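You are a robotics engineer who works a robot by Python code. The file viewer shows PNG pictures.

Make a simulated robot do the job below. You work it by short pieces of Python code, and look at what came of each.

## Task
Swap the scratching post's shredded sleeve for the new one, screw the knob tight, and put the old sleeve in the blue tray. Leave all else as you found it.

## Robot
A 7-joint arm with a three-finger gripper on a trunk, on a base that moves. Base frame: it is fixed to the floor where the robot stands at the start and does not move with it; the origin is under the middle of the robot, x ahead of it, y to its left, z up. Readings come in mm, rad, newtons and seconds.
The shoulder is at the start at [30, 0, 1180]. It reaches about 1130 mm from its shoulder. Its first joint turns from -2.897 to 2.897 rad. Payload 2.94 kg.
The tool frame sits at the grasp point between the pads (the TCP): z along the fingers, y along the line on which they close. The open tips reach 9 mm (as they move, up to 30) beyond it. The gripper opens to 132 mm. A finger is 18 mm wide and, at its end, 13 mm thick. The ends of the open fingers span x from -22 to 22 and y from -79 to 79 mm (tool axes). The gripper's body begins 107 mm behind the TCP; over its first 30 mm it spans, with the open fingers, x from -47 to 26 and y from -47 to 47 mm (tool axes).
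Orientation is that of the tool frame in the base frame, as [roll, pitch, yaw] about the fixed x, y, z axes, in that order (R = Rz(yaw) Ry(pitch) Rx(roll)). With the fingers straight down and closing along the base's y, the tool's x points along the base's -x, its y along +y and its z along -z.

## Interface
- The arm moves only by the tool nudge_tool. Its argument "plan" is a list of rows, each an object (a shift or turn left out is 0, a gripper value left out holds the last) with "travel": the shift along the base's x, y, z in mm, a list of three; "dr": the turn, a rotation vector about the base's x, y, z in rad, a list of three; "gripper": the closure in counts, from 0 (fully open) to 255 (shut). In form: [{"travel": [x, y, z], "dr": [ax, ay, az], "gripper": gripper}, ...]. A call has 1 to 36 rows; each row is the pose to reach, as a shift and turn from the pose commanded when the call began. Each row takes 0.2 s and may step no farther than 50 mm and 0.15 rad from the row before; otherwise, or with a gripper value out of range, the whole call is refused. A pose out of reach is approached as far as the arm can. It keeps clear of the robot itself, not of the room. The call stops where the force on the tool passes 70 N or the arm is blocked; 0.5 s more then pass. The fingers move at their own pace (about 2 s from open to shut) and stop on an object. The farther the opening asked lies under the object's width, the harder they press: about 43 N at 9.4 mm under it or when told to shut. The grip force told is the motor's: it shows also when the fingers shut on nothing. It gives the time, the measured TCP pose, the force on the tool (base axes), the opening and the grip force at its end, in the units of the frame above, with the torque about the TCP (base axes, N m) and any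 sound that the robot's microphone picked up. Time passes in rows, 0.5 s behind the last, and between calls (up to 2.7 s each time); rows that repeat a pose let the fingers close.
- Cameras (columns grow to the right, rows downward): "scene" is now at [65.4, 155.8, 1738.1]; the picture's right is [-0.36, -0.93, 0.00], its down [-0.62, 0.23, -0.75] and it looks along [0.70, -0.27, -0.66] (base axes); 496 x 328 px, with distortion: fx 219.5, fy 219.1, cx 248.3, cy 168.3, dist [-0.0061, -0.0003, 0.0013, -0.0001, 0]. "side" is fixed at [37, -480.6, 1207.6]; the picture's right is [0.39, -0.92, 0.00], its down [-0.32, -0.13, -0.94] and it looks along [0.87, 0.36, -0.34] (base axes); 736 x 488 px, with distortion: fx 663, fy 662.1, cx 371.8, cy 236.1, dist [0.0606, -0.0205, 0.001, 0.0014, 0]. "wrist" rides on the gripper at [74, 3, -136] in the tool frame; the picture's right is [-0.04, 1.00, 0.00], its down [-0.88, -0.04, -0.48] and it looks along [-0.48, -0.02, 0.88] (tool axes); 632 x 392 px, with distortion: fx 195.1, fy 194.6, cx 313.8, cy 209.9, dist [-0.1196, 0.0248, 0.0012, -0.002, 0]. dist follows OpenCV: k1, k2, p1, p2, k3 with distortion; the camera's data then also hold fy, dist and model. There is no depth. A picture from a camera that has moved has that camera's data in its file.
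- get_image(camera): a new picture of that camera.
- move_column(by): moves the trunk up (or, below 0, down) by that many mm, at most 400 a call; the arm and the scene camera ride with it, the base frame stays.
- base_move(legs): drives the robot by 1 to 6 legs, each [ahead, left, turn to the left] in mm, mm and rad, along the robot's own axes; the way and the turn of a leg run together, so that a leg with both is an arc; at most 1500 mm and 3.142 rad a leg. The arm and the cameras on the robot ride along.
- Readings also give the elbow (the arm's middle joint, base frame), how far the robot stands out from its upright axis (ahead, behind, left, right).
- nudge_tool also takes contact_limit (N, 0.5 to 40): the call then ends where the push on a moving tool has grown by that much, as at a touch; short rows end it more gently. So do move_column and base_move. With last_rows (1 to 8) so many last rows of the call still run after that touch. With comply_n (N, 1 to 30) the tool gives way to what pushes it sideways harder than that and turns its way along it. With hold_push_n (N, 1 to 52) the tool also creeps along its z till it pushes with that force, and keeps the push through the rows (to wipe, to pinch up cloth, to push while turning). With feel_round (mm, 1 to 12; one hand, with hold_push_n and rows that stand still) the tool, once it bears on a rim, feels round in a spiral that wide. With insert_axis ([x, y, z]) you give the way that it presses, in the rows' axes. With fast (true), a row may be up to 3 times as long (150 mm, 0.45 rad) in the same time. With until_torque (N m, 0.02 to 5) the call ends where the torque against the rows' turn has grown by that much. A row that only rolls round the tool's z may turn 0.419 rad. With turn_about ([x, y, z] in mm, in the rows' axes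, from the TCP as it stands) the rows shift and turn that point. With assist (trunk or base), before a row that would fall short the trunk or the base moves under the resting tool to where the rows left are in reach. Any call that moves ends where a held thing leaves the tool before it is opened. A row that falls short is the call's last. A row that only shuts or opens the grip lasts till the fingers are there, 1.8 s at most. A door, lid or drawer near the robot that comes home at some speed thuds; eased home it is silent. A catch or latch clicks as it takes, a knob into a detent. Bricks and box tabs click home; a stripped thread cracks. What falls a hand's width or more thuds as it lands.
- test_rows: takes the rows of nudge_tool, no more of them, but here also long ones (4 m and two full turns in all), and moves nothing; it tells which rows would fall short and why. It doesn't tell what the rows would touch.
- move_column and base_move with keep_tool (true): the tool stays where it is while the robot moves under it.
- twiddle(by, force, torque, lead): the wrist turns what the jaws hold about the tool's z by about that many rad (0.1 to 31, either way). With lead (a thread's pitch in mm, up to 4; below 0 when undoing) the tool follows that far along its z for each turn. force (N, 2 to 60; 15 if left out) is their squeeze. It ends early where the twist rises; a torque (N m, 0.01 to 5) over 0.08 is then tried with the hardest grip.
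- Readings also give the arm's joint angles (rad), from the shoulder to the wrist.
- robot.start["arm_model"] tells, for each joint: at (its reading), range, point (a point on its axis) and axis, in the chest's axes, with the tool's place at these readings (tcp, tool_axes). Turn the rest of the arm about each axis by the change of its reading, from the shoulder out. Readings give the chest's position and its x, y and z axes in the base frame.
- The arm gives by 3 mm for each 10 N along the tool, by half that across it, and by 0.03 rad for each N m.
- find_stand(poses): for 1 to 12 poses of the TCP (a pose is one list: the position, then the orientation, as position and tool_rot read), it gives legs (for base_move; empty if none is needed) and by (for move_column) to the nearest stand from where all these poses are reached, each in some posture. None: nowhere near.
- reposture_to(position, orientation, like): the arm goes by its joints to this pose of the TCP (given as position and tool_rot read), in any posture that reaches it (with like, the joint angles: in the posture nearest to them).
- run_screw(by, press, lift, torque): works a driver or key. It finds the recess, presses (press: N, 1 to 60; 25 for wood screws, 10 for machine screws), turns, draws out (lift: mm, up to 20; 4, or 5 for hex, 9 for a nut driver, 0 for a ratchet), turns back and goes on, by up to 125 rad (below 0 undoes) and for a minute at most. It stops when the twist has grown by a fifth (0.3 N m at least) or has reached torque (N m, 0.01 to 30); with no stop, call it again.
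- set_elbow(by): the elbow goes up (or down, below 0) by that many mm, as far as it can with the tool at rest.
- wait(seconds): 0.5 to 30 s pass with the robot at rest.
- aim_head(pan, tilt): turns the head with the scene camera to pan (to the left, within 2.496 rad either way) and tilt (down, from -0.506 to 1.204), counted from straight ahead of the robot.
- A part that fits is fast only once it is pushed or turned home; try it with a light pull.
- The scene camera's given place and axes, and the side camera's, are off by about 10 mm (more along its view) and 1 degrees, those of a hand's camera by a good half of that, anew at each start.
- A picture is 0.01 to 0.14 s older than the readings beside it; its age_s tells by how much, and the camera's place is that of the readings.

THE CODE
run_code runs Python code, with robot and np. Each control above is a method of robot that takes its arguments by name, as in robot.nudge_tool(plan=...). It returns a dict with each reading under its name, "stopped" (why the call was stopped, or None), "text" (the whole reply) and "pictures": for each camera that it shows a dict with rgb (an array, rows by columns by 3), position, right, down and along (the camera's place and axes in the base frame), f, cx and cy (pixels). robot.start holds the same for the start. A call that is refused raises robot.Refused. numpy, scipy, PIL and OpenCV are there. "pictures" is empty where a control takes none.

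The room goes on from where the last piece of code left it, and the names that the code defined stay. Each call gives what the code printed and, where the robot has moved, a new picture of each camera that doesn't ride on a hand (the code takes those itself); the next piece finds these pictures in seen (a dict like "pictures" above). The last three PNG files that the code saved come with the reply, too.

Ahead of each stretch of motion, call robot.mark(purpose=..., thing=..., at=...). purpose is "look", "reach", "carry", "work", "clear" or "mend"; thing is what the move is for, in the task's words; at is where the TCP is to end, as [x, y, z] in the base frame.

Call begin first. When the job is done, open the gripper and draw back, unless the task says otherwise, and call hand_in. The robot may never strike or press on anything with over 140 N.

Request:
begin()

```text
The code runs in /workdir/runs/start0.
time: 0.0
position: [477.9, -142.4, 1045.9]
tool_rot: [3.14, -0.002, -3.141]
ft_force: [0.0, 0.1, 0.7]
wrist_torque: [-0.04, -0.02, 0.0]
opening: 132.1
grasp_force: 0.0
joint angles: [0.309, 0.033, 0.445, 1.89, 0.002, 0.771, -0.311]
elbow: [170.6, -45.7, 1581.9]
trunk travel left (down, up): [-243.0, 297.0]
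robot x, y, heading: [-0.1, -1.0, 0.003]
stands out: [540.0, 270.0, 274.0, 270.0]
chest position: [3.8, -1.3, 1178.5]
chest axes: [[1.0, 0.0, -0.0035], [0.0, 1.0, 0.0], [0.0035, 0.0, 1.0]]
head pan, tilt: [-0.365, 0.717]
at 0 s; pictures: scene, side
```

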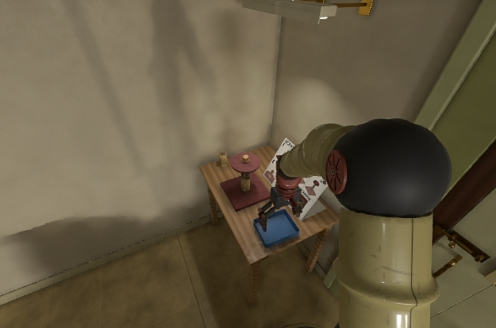

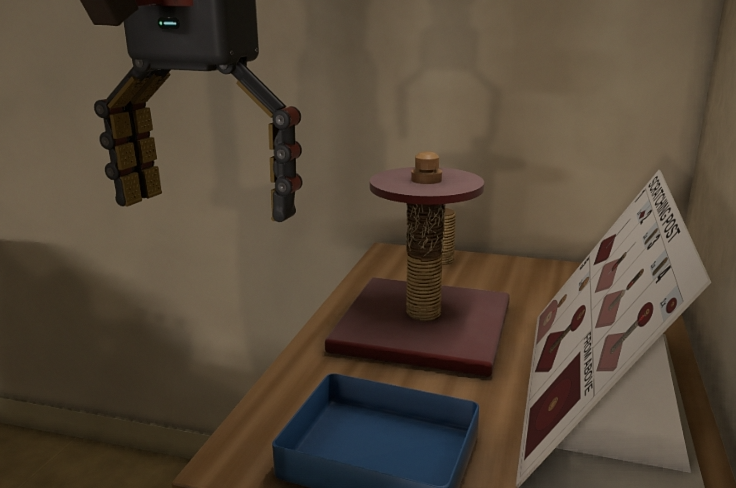

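```python
import cv2, os
from PIL import Image
print(robot.start.keys())
print(robot.start['arm_model'])
print({k:{kk:(vv if kk!='rgb' else vv.shape) for kk,vv in v.items()} for k,v in robot.start['pictures'].items()})
def crop(pic,box,s,name):
    im=Image.fromarray(pic['rgb']).crop(box)
    im=im.resize((int(im.width*s),int(im.height*s)),Image.LANCZOS); im.save(name)
P0=robot.start['pictures']
w=robot.get_image(camera='wrist'); print(w['text'])
W0=w['pictures']['wrist']
crop(W0,(0,0,632,392),2,'w.png')
crop(P0['scene'],(180,120,350,290),6,'sc.png')
crop(P0['side'],(300,130,736,488),3,'sd.png')
```

```text
dict_keys(['stopped', 'text', 'time', 'position', 'tool_rot', 'ft_force', 'wrist_torque', 'opening', 'grasp_force', 'joint angles', 'elbow', 'trunk travel left (down, up)', 'robot x, y, heading', 'stands out', 'chest position', 'chest axes', 'head pan, tilt', 'pictures', 'arm_model'])
{'at': [0.3098, 0.03264, 0.44454, 1.88984, 0.00105, 0.77213, -0.31032], 'range': [[-2.86234, 2.86234], [-1.46608, 2.05949], [-0.45379, 1.65806], [0.03491, 2.56563], [-2.86234, 2.86234], [-2.00713, 2.00713], [-3.00197, 3.00197]], 'point': [[26.5, 0.0, -176.8], [25.8, 0.0, 1.2], [32.0, -2.2, 224.7], [164.4, -44.8, 404.7], [280.9, -82.0, 339.7], [468.5, -141.8, 139.7], [469.0, -141.8, 69.7]], 'axis': [[0.0035, 0.0, -1.0], [0.3048, 0.9524, 0.0011], [0.3048, 0.9524, 0.0011], [0.3048, 0.9524, 0.0011], [0.6686, -0.2132, -0.7124], [0.3055, 0.9522, 0.0018], [0.006, -0.0001, -1.0]], 'slides': [False, False, False, False, False, False, False], 'tcp': [470.2, -141.8, -128.3], 'tool_axes': [[-1.0, 0.0, -0.006], [0.0, 1.0, -0.0001], [0.006, -0.0001, -1.0]]}
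{'scene': {'position': array([  65.4,  155.8, 1738.1]), 'right': array([-0.3569, -0.9341,  0.0012]), 'down': array([-0.6165,  0.2346, -0.7516]), 'along': array([ 0.7018, -0.269 , -0.6596]), 'f': 219.5, 'cx': 248.3, 'cy': 168.3, 'fy': 219.1, 'dist': array([-0.0061, -0.0003,  0.0013, -0.0001,  0.    ]), 'model': 'radial', 'age_s': 0.041, 'rgb': (328, 496, 3)}, 'wrist': {'position': array([ 404.2, -139.6, 1180.8]), 'right': array([4.420e-02, 9.991e-01, 1.000e-04]), 'down': array([ 0.8793, -0.0389,  0.4747]), 'along': array([ 0.4743, -0.0209, -0.8802]), 'f': 195.1, 'cx': 313.8, 'cy': 209.9, 'fy': 194.6, 'dist': array([-0.1196,  0.0248,  0.0012, -0.002 ,  0.    ]), 'model': 'radial', 'age_s': 0.023, 'rgb': (392, 632, 3)}, 'side': {'position': array([  37. , -480.6, 1207.6]), 'right': array([ 0.3864, -0.9223,  0.    ]), 'down': array([-0.315 , -0.132 , -0.9399]), 'along': array([ 0.8668,  0.3632, -0.3416]), 'f': 663.0, 'cx': 371.8, 'cy': 236.1, 'fy': 662.1, 'dist': array([ 0.0606, -0.0205,  0.001 ,  0.0014,  0.    ]), 'model': 'radial', 'age_s': 0.025, 'rgb': (488, 736, 3)}}
taken
at 0 s; pictures: w.png, sc.png, sd.png
```

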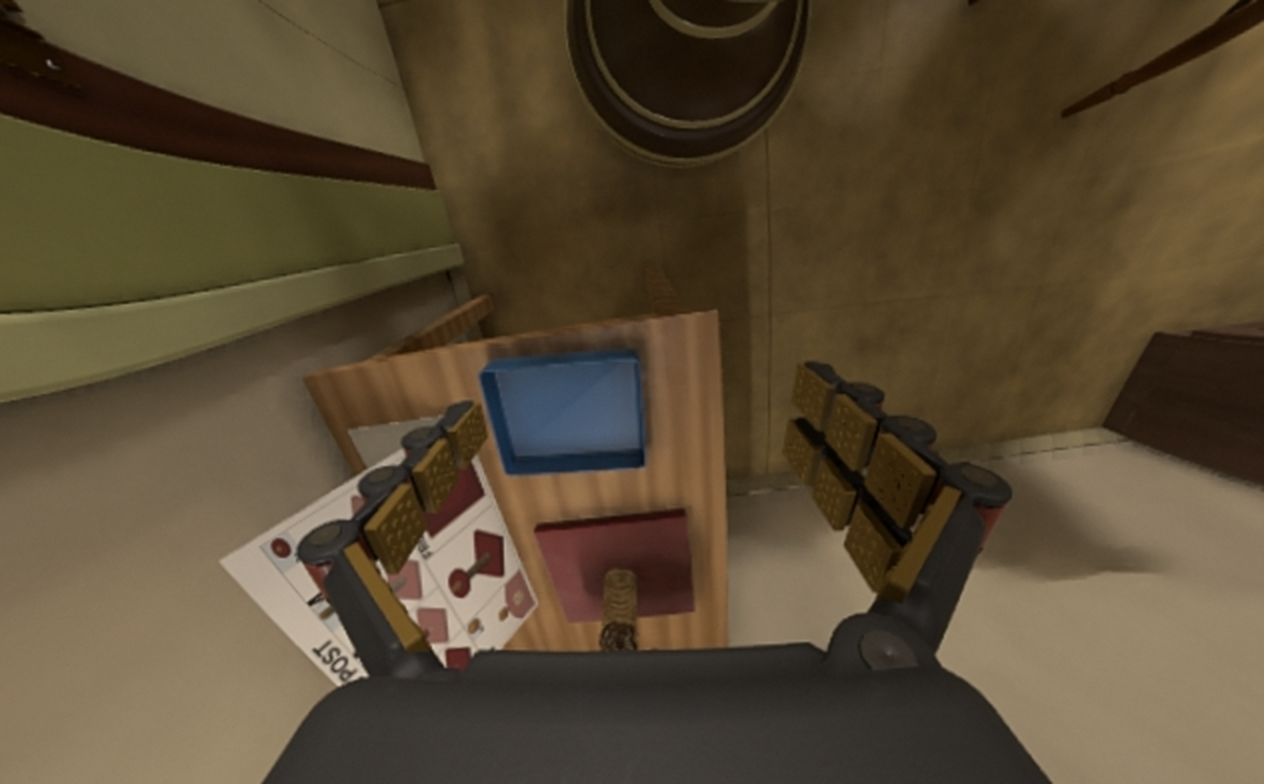

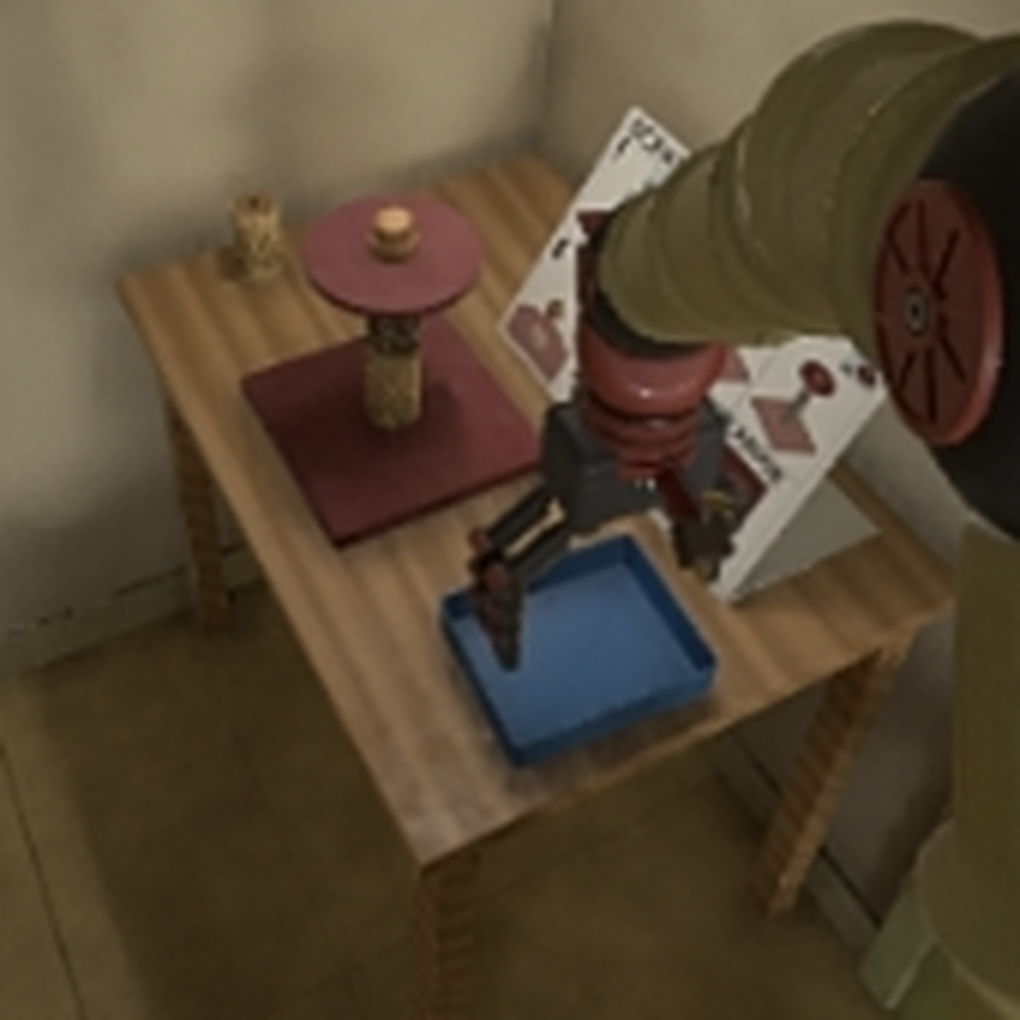

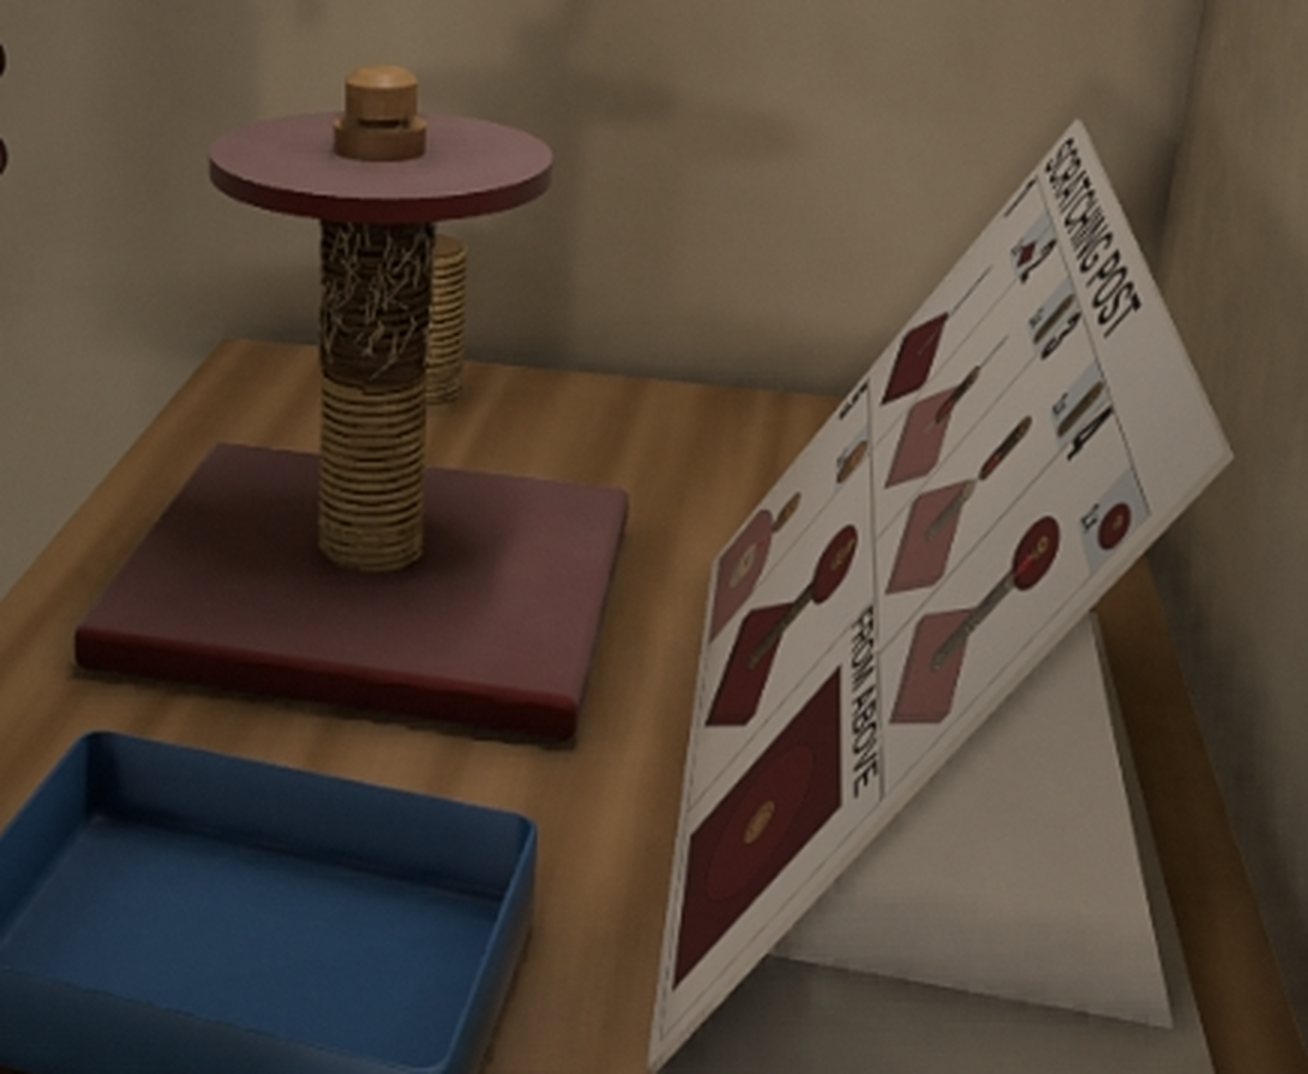

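```python
def Kof(p): return np.array([[p['f'],0,p['cx']],[0,p['fy'],p['cy']],[0,0,1.]])
def Rof(p): return np.array([p['right'],p['down'],p['along']]) # world->cam
def ray(p,uv):
    n=cv2.undistortPointsIter(np.array([[uv]],float),Kof(p),np.array(p['dist'],float),None,None,(3,100,1e-9))[0,0]
    d=Rof(p).T@np.array([n[0],n[1],1.]); return np.array(p['position'],float),d/np.linalg.norm(d)
def proj(p,X):
    X=np.atleast_2d(np.array(X,float)); c=(X-p['position'])@Rof(p).T
    uv,_=cv2.projectPoints(c,np.zeros(3),np.zeros(3),Kof(p),np.array(p['dist'],float)); return uv[:,0]
def tri(obs):
    A=np.zeros((3,3));b=np.zeros(3);rs=[ray(p,uv) for p,uv in obs]
    for o,d in rs:
        M=np.eye(3)-np.outer(d,d);A+=M;b+=M@o
    X=np.linalg.solve(A,b)
    return X.round(1),[round(float(np.linalg.norm(np.cross(X-o,d))),1) for o,d in rs]
def onz(p,uv,z):
    o,d=ray(p,uv); return (o+d*(z-o[2])/d[2]).round(1)
def avg(cam,n=8):
    ps=[robot.get_image(camera=cam)['pictures'][cam] for i in range(n)]
    p=dict(ps[-1]); p['rgb']=np.mean([q['rgb'].astype(float) for q in ps],0).round().astype(np.uint8); return p
S0=avg('side'); C0=avg('scene'); W0=avg('wrist')
sd=lambda x,y:(300+x/3-.33,130+y/3-.33)
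sc=lambda x,y:(180+x/6-.42,120+y/6-.42)
wr=lambda x,y:(x/2-.25,y/2-.25)
print('knob top',tri([(S0,sd(381,74)),(C0,sc(394,217))]))
print('base near left top',tri([(S0,sd(76,628)),(C0,sc(336,535)),(W0,wr(686,515))]))
print('base near right top',tri([(S0,sd(578,700)),(W0,wr(534,531))]))
print('base far left top',tri([(S0,sd(220,444)),(C0,sc(241,377)),(W0,wr(694,611))]))
print('base far right top',tri([(S0,sd(628,490)),(W0,wr(568,622))]))
print('table far left',tri([(S0,sd(223,339)),(C0,sc(117,281))]))
print('table near left',tri([(W0,wr(717,311)),(C0,sc(422,864))]))
print('tray far left top',tri([(S0,sd(88,733)),(C0,sc(441,602)),(W0,wr(645,466))]))
print('tray far right top',tri([(S0,sd(535,817)),(C0,sc(630,535)),(W0,wr(506,473))]))
print('new sleeve top',tri([(S0,sd(425,241)),(C0,sc(255,207))]))
src=np.float32([sd(1078,119),sd(1234,456),sd(650,1074),sd(712,558)])
H=cv2.getPerspectiveTransform(src,np.float32([[0,0],[1200,0],[1200,1000],[0,1000]]))
im=cv2.warpPerspective(S0['rgb'],H,(1200,1000),flags=cv2.INTER_CUBIC)
Image.fromarray(np.clip(im*1.7,0,255).astype(np.uint8)).save('sheet.png')
b=dict(S0); b['rgb']=np.clip(S0['rgb']*1.6,0,255).astype(np.uint8)
crop(b,(360,140,500,330),6,'sd.png')
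```

```text
knob top (array([ 977.9, -175.8,  980.7]), [0.6, 0.6])
base near left top (array([843.6, -64.8, 708.9]), [1.4, 5.2, 6.4])
base near right top (array([ 860.2, -316.9,  713.9]), [4.7, 4.7])
base far left top (array([1098.8,  -38.2,  704. ]), [1.7, 1.1, 2.7])
base far right top (array([1108.8, -290.8,  713.2]), [2.4, 2.4])
table far left (array([1336.3,   57.3,  681.7]), [1.5, 1.5])
table near left (array([520.1, -30.4, 690. ]), [3.6, 3.6])
tray far left top (array([ 726.2, -128.5,  728.6]), [2.2, 2.3, 3.6])
tray far right top (array([ 730.5, -327.6,  732.4]), [5.2, 4.6, 5.9])
new sleeve top (array([1279.1, -112.2,  794.7]), [1.8, 1.8])
at 0 s; pictures: sheet.png, sd.png
```

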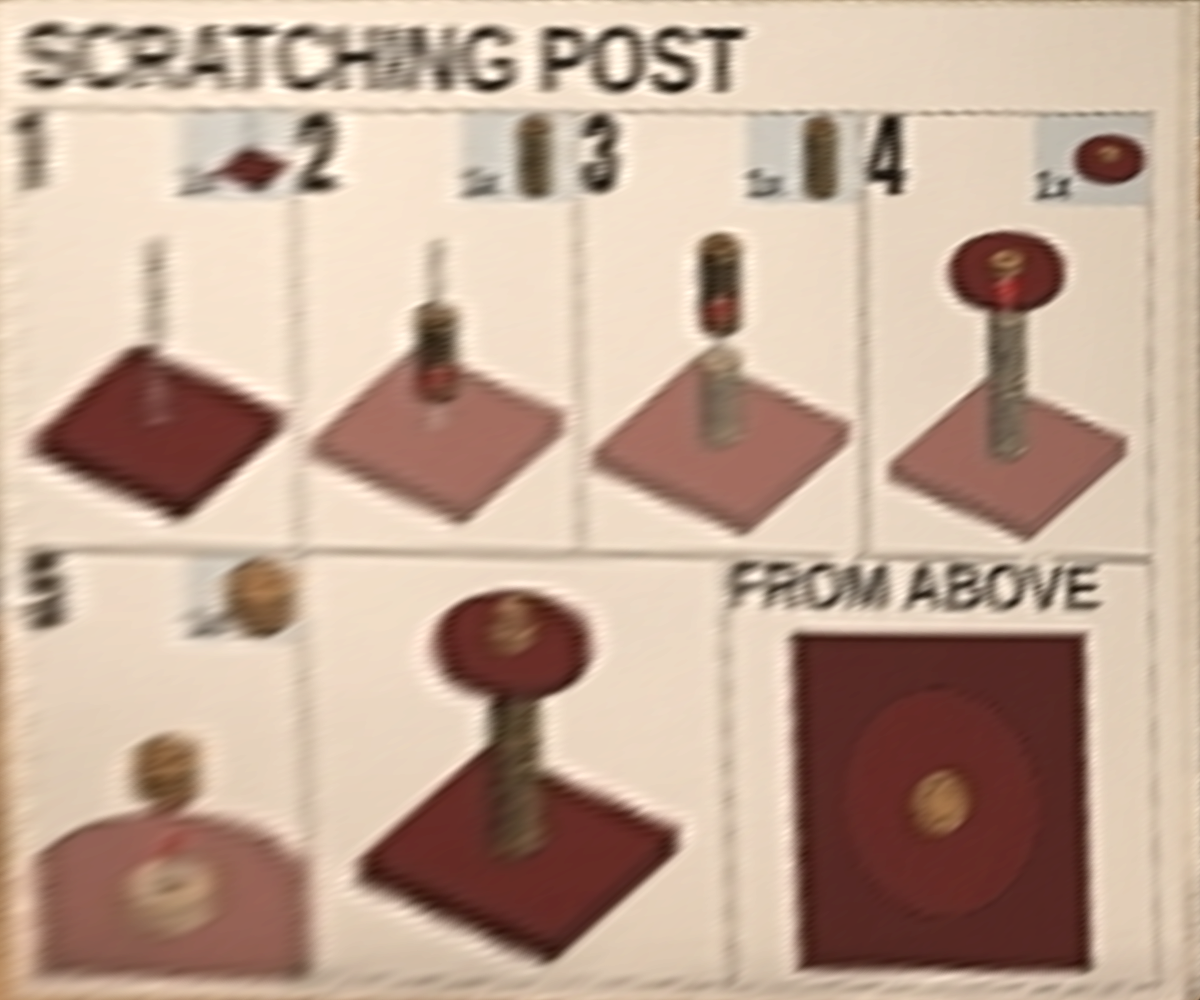

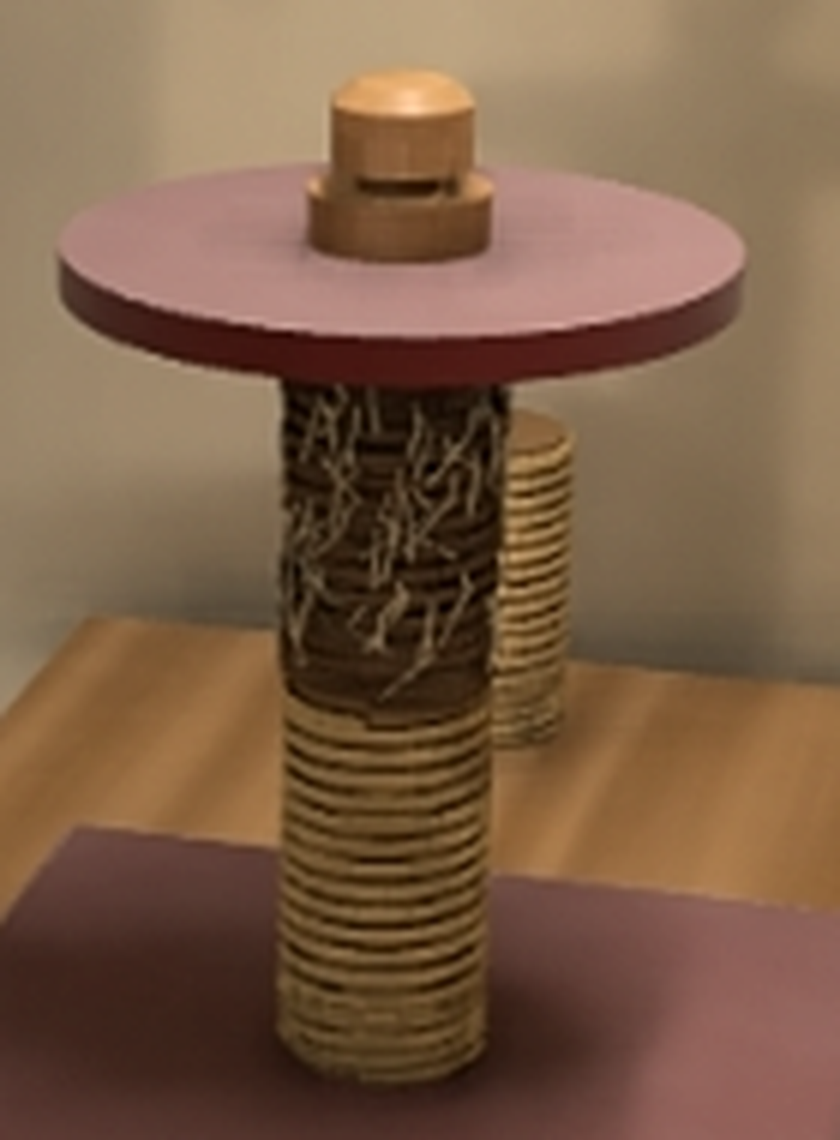

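```python
def ortho(p,z,x0,x1,y0,y1,s,gain=1.4,grid=100):
    xs=np.arange(x1,x0,-1/s); ys=np.arange(y1,y0,-1/s)
    X,Y=np.meshgrid(xs,ys,indexing='ij')
    pts=np.c_[X.ravel(),Y.ravel(),np.full(X.size,z)]
    c=(pts-p['position'])@Rof(p).T
    x=c[:,0]/c[:,2];y=c[:,1]/c[:,2];r2=x*x+y*y;k1,k2,p1,p2,k3=p['dist']
    g=1+k1*r2+k2*r2*r2
    u=p['f']*(x*g+2*p1*x*y+p2*(r2+2*x*x))+p['cx'];v=p['fy']*(y*g+p1*(r2+2*y*y)+2*p2*x*y)+p['cy']
    u[c[:,2]<1]=-9
    im=cv2.remap(p['rgb'],u.reshape(X.shape).astype('f4'),v.reshape(X.shape).astype('f4'),cv2.INTER_CUBIC)
    im=np.clip(im*gain,0,255).astype(np.uint8)
    if grid:
      for gx in np.arange(np.ceil(x0/grid)*grid,x1,grid):
        r=int((x1-gx)*s); cv2.line(im,(0,r),(im.shape[1],r),(0,255,255),1); cv2.putText(im,str(int(gx)),(2,r-2),0,.45,(255,255,0),1)
      for gy in np.arange(np.ceil(y0/grid)*grid,y1,grid):
        r=int((y1-gy)*s); cv2.line(im,(r,0),(r,im.shape[0]),(0,255,255),1); cv2.putText(im,str(int(gy)),(r+2,12),0,.45,(255,255,0),1)
    return im
Image.fromarray(ortho(C0,686,400,1550,-800,250,0.9)).save('o1.png')
Image.fromarray(ortho(C0,0,-200,1800,-1000,1400,0.45,grid=200)).save('o2.png')
D=[np.pi,0,np.pi]
for yaw in (np.pi,0,np.pi/2):
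  poses=[[978,-176,1120,np.pi,0,yaw],[978,-176,880,np.pi,0,yaw],[1279,-112,770,np.pi,0,yaw],[1279,-112,1000,np.pi,0,yaw],[640,-230,770,np.pi,0,yaw],[1240,-330,705,np.pi,0,yaw]]
  r=robot.find_stand(poses=poses); print(r['text'])
```

```text
legs: [[825.0, 150.0, 0.0]]
by: 0.0
legs: [[825.0, 150.0, 0.0]]
by: 0.0
legs: [[825.0, 150.0, 0.0]]
by: 0.0
at 0 s; pictures: scene, side, o1.png, o2.png
```

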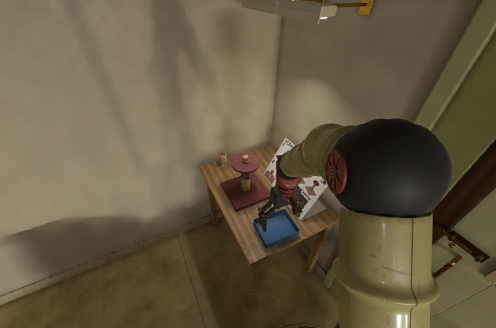

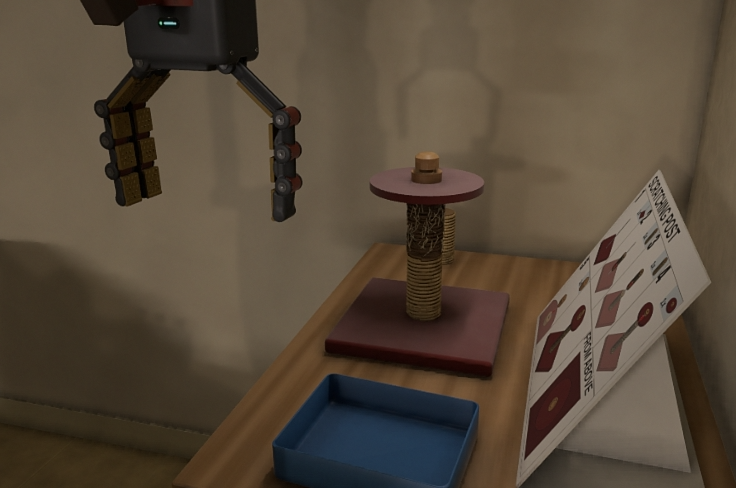

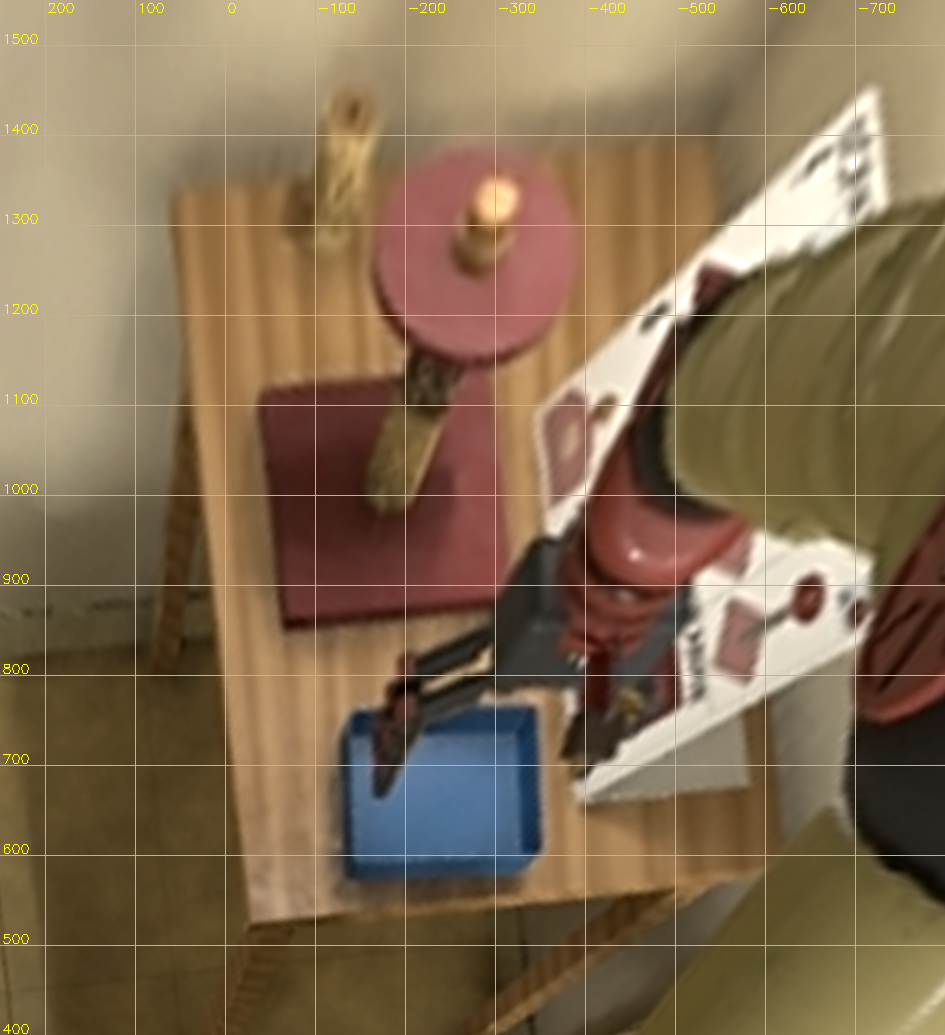

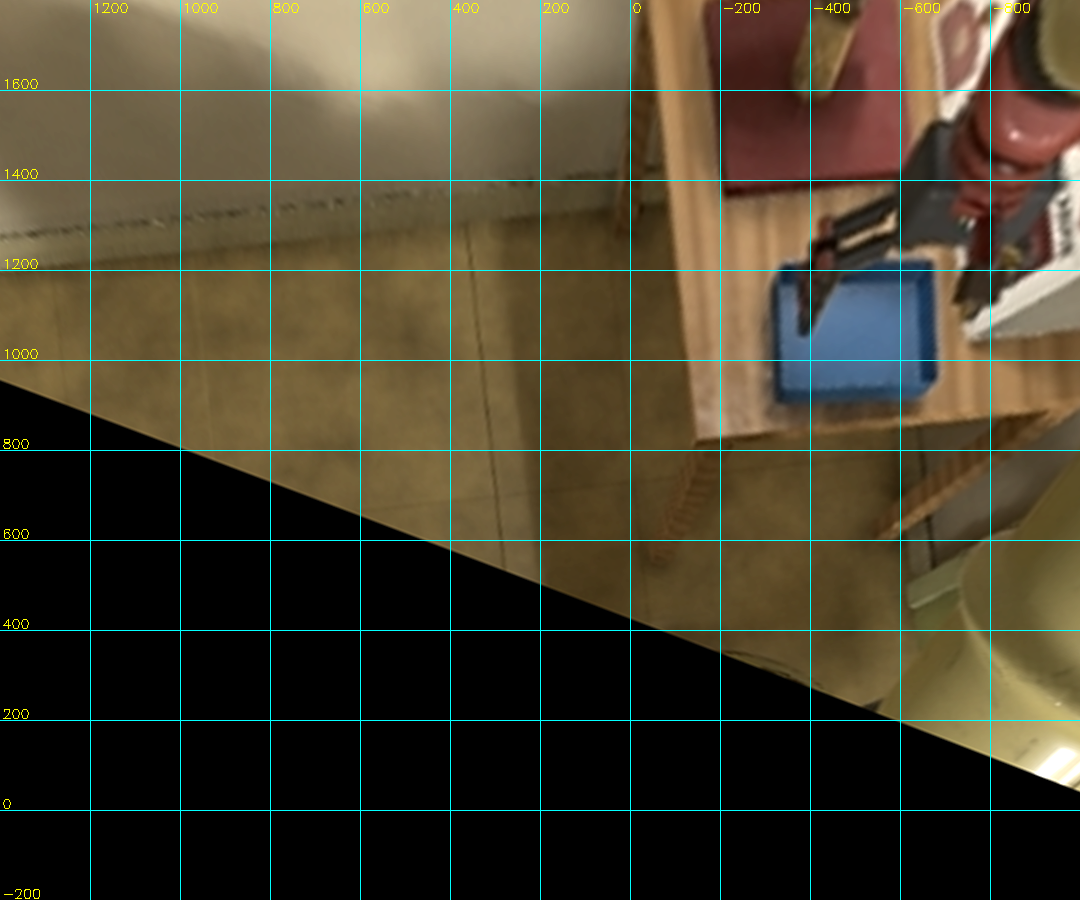

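```python
from scipy.spatial.transform import Rotation as Rot
from scipy.optimize import least_squares
AM=robot.start['arm_model']
def fk(q):
    R=np.eye(3);t=np.zeros(3);pts=[]
    for i in range(7):
        a=np.array(AM['axis'][i]);a/=np.linalg.norm(a);p=np.array(AM['point'][i]); pts.append(R@p+t)
        Ri=Rot.from_rotvec(a*(q[i]-AM['at'][i])).as_matrix()
        t=t+R@(p-Ri@p);R=R@Ri
    return R@np.array(AM['tcp'])+t,R@np.array(AM['tool_axes']).T,pts
def ik(P,yaw,base,cz=1178.5):
    Rb=Rot.from_euler('z',base[2]).as_matrix();Pc=Rb.T@(np.array(P)-[base[0],base[1],cz])-[4,0,0]
    Rt=Rb.T@Rot.from_euler('xyz',[np.pi,0,yaw]).as_matrix();q0=np.array(AM['at']);rg=np.array(AM['range'])
    def f(q):
        p,R,_=fk(q);return np.r_[p-Pc,300*Rot.from_matrix(R@Rt.T).as_rotvec(),1*(q-q0)]
    s=least_squares(f,q0,bounds=(rg[:,0],rg[:,1]));return s.x.round(2),np.linalg.norm(s.fun[:6]).round(1)
B=(920,360,-1.2)
for P,y in [([978,-176,1120],np.pi-1.2),([978,-176,880],np.pi-1.2),([1279,-112,770],np.pi),([640,-230,770],np.pi-1.6),([1240,-300,705],np.pi-.6)]:
    print(P,ik(P,y,B))
im=ortho(W0,0,-500,1500,-600,1600,0.45,grid=200)
for t in np.linspace(0,1,9):
    th=-1.2*t; v=np.array([590,868.])
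    d=np.array([[np.sin(th),np.cos(th)-1],[1-np.cos(th),np.sin(th)]])@v/-1.2
    cv2.circle(im,(int((1600-d[1])*.45),int((1500-d[0])*.45)),int(274*.45),(255,0,0),1)
print(d)
Image.fromarray(im).save('o2.png')
```

```text
[978, -176, 1120] (array([ 0.28,  0.08,  0.35,  1.75, -0.  ,  0.97, -0.28]), np.float64(0.0))
[978, -176, 880] (array([ 0.28,  0.35,  0.57,  1.73, -0.  ,  0.49, -0.28]), np.float64(0.0))
[1279, -112, 770] (array([-0.29,  0.65,  0.57,  1.51,  0.  ,  0.42, -0.91]), np.float64(0.0))
[640, -230, 770] (array([ 0.85,  0.79,  0.46,  1.35, -0.  ,  0.55, -0.44]), np.float64(0.0))
[1240, -300, 705] (array([-0.08,  1.08,  0.33,  1.09,  0.  ,  0.64, -0.52]), np.float64(0.0))
[919.48044153 360.66750147]
at 0 s; pictures: o2.png
```

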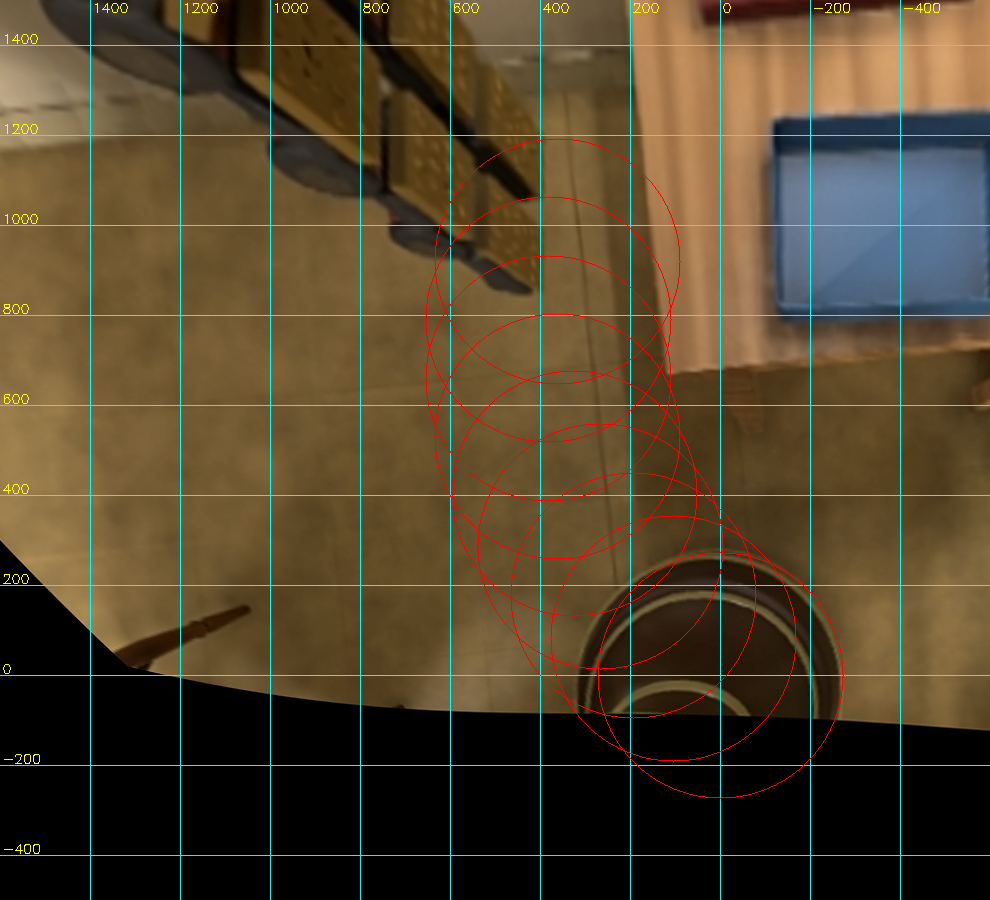

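```python
robot.mark(purpose='reach',thing='knob',at=[961,-137,1046])
r=robot.base_move(legs=[[590,868,-1.2]]); print(r['text'])
W1=avg('wrist'); S1=avg('side'); C1=avg('scene')
crop(W1,(0,0,632,392),2,'w.png')
crop(C1,(140,130,400,328),4,'sc.png')
```

```text
time: 5.5
position: [955.1, -137.3, 1046.2]
tool_rot: [3.141, 0.001, 1.931]
ft_force: [-0.7, 0.6, -0.6]
wrist_torque: [0.01, 0.0, 0.01]
opening: 132.1
grasp_force: 0.0
joint angles: [0.309, 0.031, 0.445, 1.89, 0.0, 0.773, -0.309]
elbow: [937.1, 183.4, 1582.4]
trunk travel left (down, up): [-243.0, 297.0]
robot x, y, heading: [916.8, 361.0, -1.209]
stands out: [539.0, 277.0, 273.0, 270.0]
chest position: [920.4, 357.6, 1179.1]
chest axes: [[0.3528, -0.9357, -0.0031], [0.9357, 0.3528, 0.0003], [0.0008, -0.003, 1.0]]
head pan, tilt: [-0.365, 0.717]
cut short: leg 1
at 6 s; pictures: scene, side, w.png, sc.png
```

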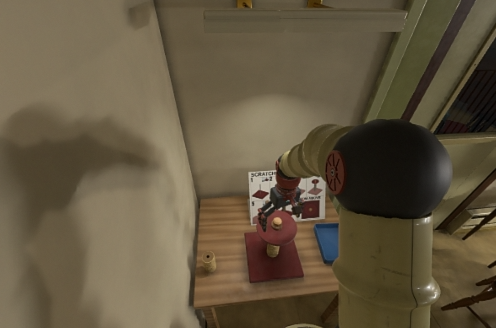

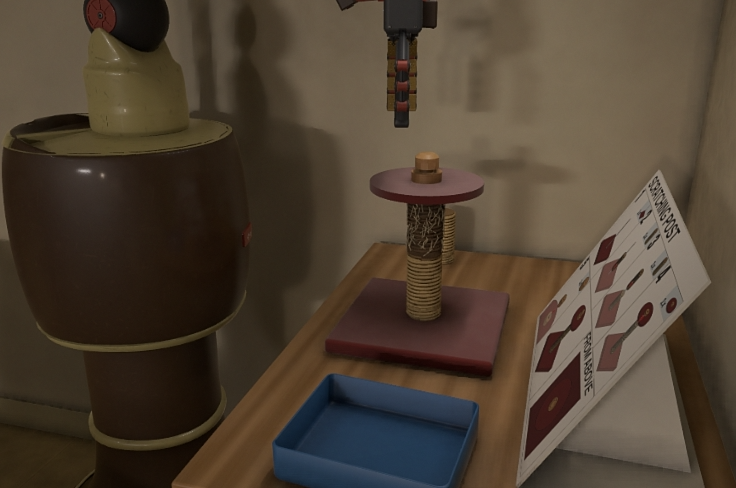

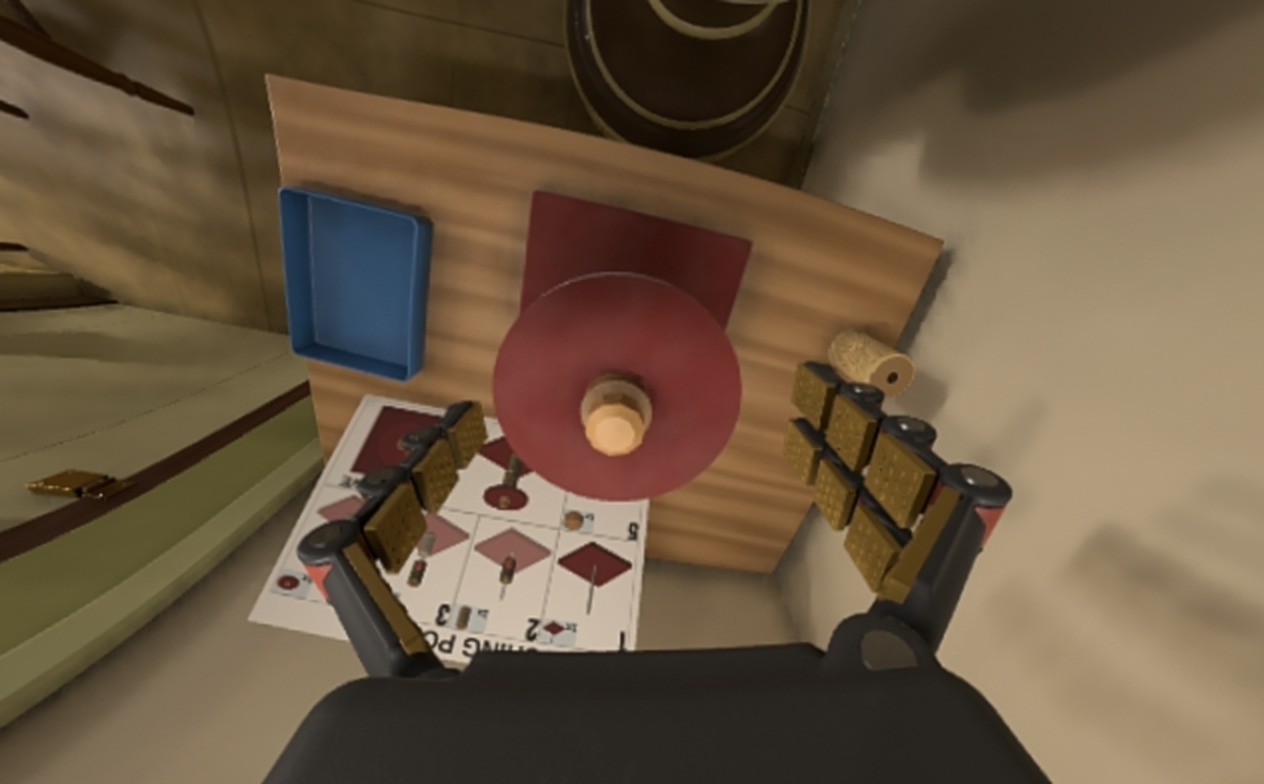

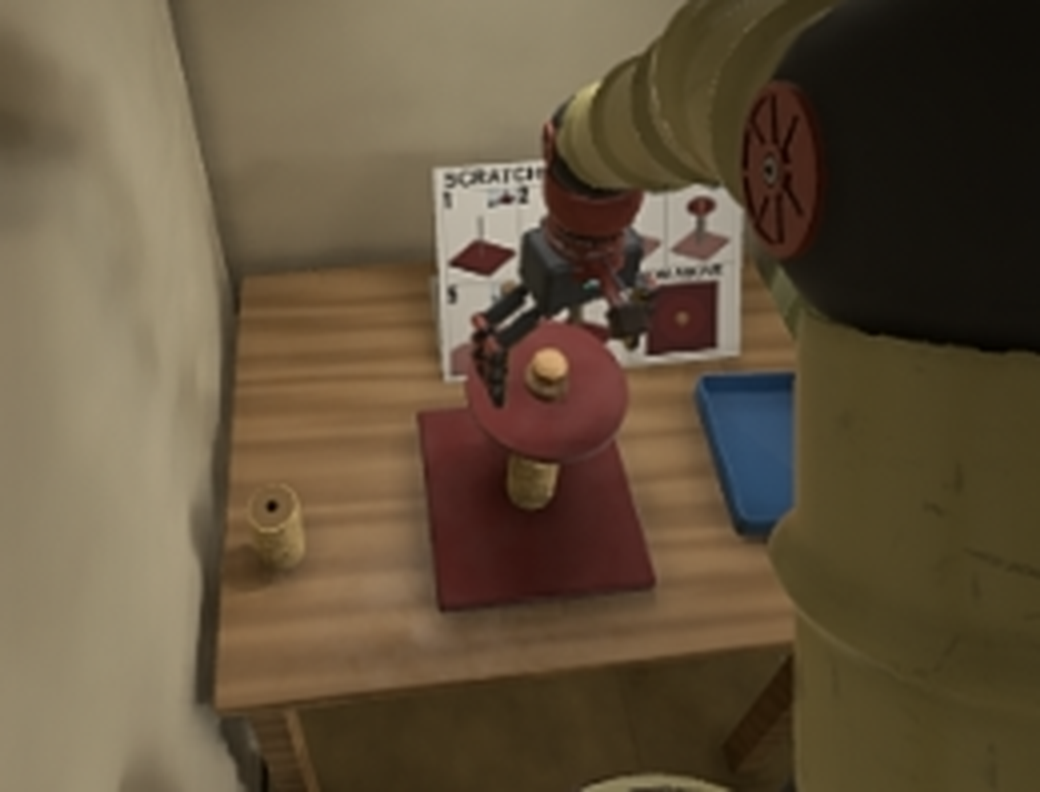

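```python
print(r['stopped'], {k:v for k,v in r.items() if 'cut' in k})
g=lambda p:cv2.cvtColor(p['rgb'],cv2.COLOR_RGB2GRAY).astype('f4')
for nm,(a,b,c,d) in dict(tray=(265,365,490,485),post=(360,145,500,330),sheet=(520,165,720,480),base=(320,270,515,385)).items():
    print(nm,cv2.phaseCorrelate(g(S0)[b:d,a:c].copy(),g(S1)[b:d,a:c].copy()))
def cropg(pic,box,s,name,gain=1.4,pts=None,step=10,curves=None):
    im=Image.fromarray(np.clip(pic['rgb']*gain,0,255).astype(np.uint8)).crop(box)
    im=np.array(im.resize((int(im.width*s),int(im.height*s)),Image.BICUBIC))
    T=lambda u,v:(int(round((u-box[0]+.5)*s-.5)),int(round((v-box[1]+.5)*s-.5)))
    for u in range(-(-box[0]//step)*step,box[2],step):
        x=T(u,0)[0];cv2.line(im,(x,0),(x,7),(0,255,255),1);cv2.putText(im,str(u),(x-12,19),0,.38,(0,255,255),1)
    for v in range(-(-box[1]//step)*step,box[3],step):
        y=T(0,v)[1];cv2.line(im,(0,y),(7,y),(0,255,255),1);cv2.putText(im,str(v),(9,y+4),0,.38,(0,255,255),1)
    if pts is not None:
        for u,v in pts: cv2.drawMarker(im,T(u,v),(0,255,0),0,9,1)
    if curves is not None:
        for cv_ in curves:
            for u,v in cv_: cv2.circle(im,T(u,v),1,(0,255,0),-1)
    Image.fromarray(im).save(name); return im
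_=cropg(W1,(235,80,480,260),5,'w.png')
_=cropg(S1,(330,0,510,210),5,'sd.png')
```

```text
None {'cut short': 'leg 1'}
tray ((0.3984969407074175, 0.038399001920197406), 0.7576302029645001)
post ((0.016340559976157465, 0.04089674135256871), 0.8016604369989148)
sheet ((0.004465768818306515, 0.01805437913986907), 0.983559890717268)
base ((0.06650903499759409, -0.056148297127151636), 0.8204736938476562)
at 6 s; pictures: w.png, sd.png
```

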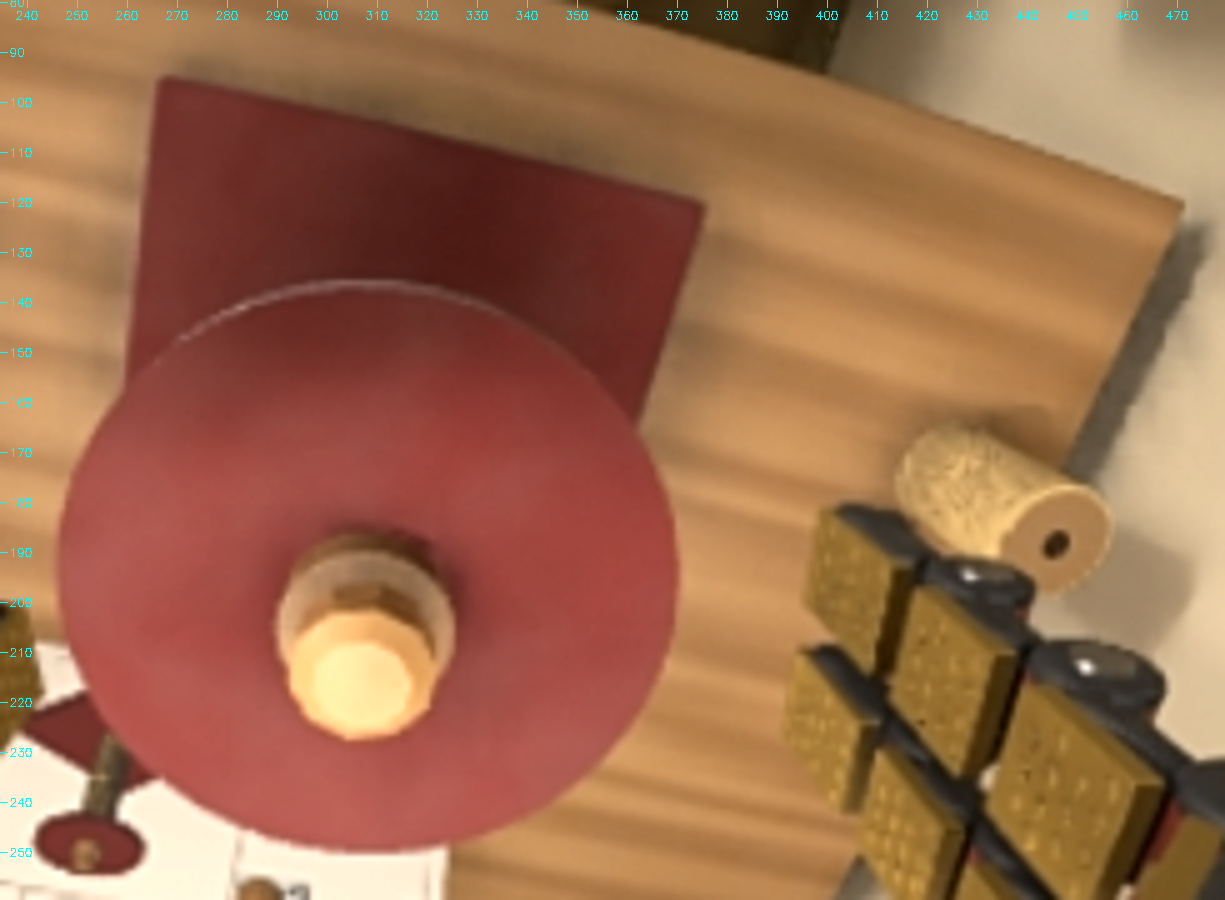

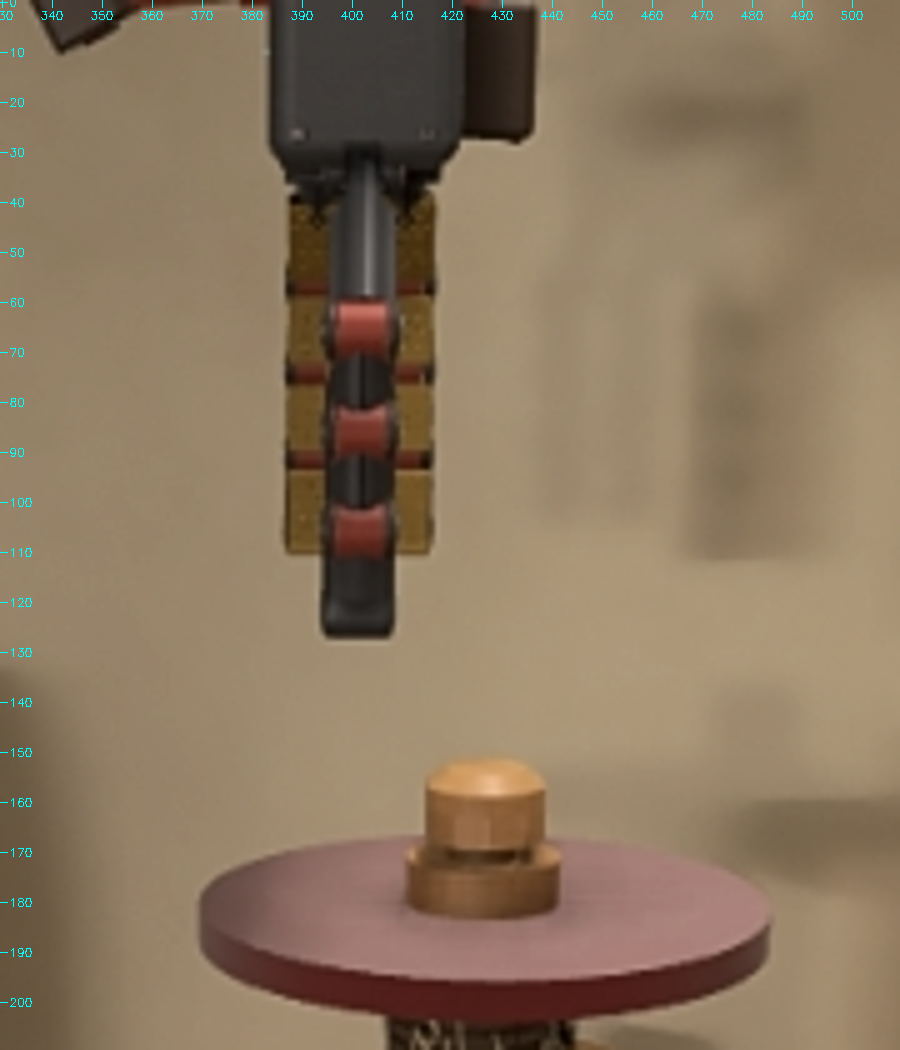

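```python
a=cropg(S0,(260,360,500,488),4,'a.png',gain=2);b=cropg(S1,(260,360,500,488),4,'a.png',gain=2)
Image.fromarray(np.vstack([a,b])).save('a.png')
_=cropg(S0,(85,90,315,235),5,'sd.png',gain=2)
a=cropg(W0,(145,175,265,310),6,'w.png',gain=1.8);b=cropg(W0,(385,175,505,310),6,'w.png',gain=1.8)
Image.fromarray(np.hstack([a,b])).save('w.png')
```

```text
at 6 s; pictures: a.png, sd.png, w.png
```

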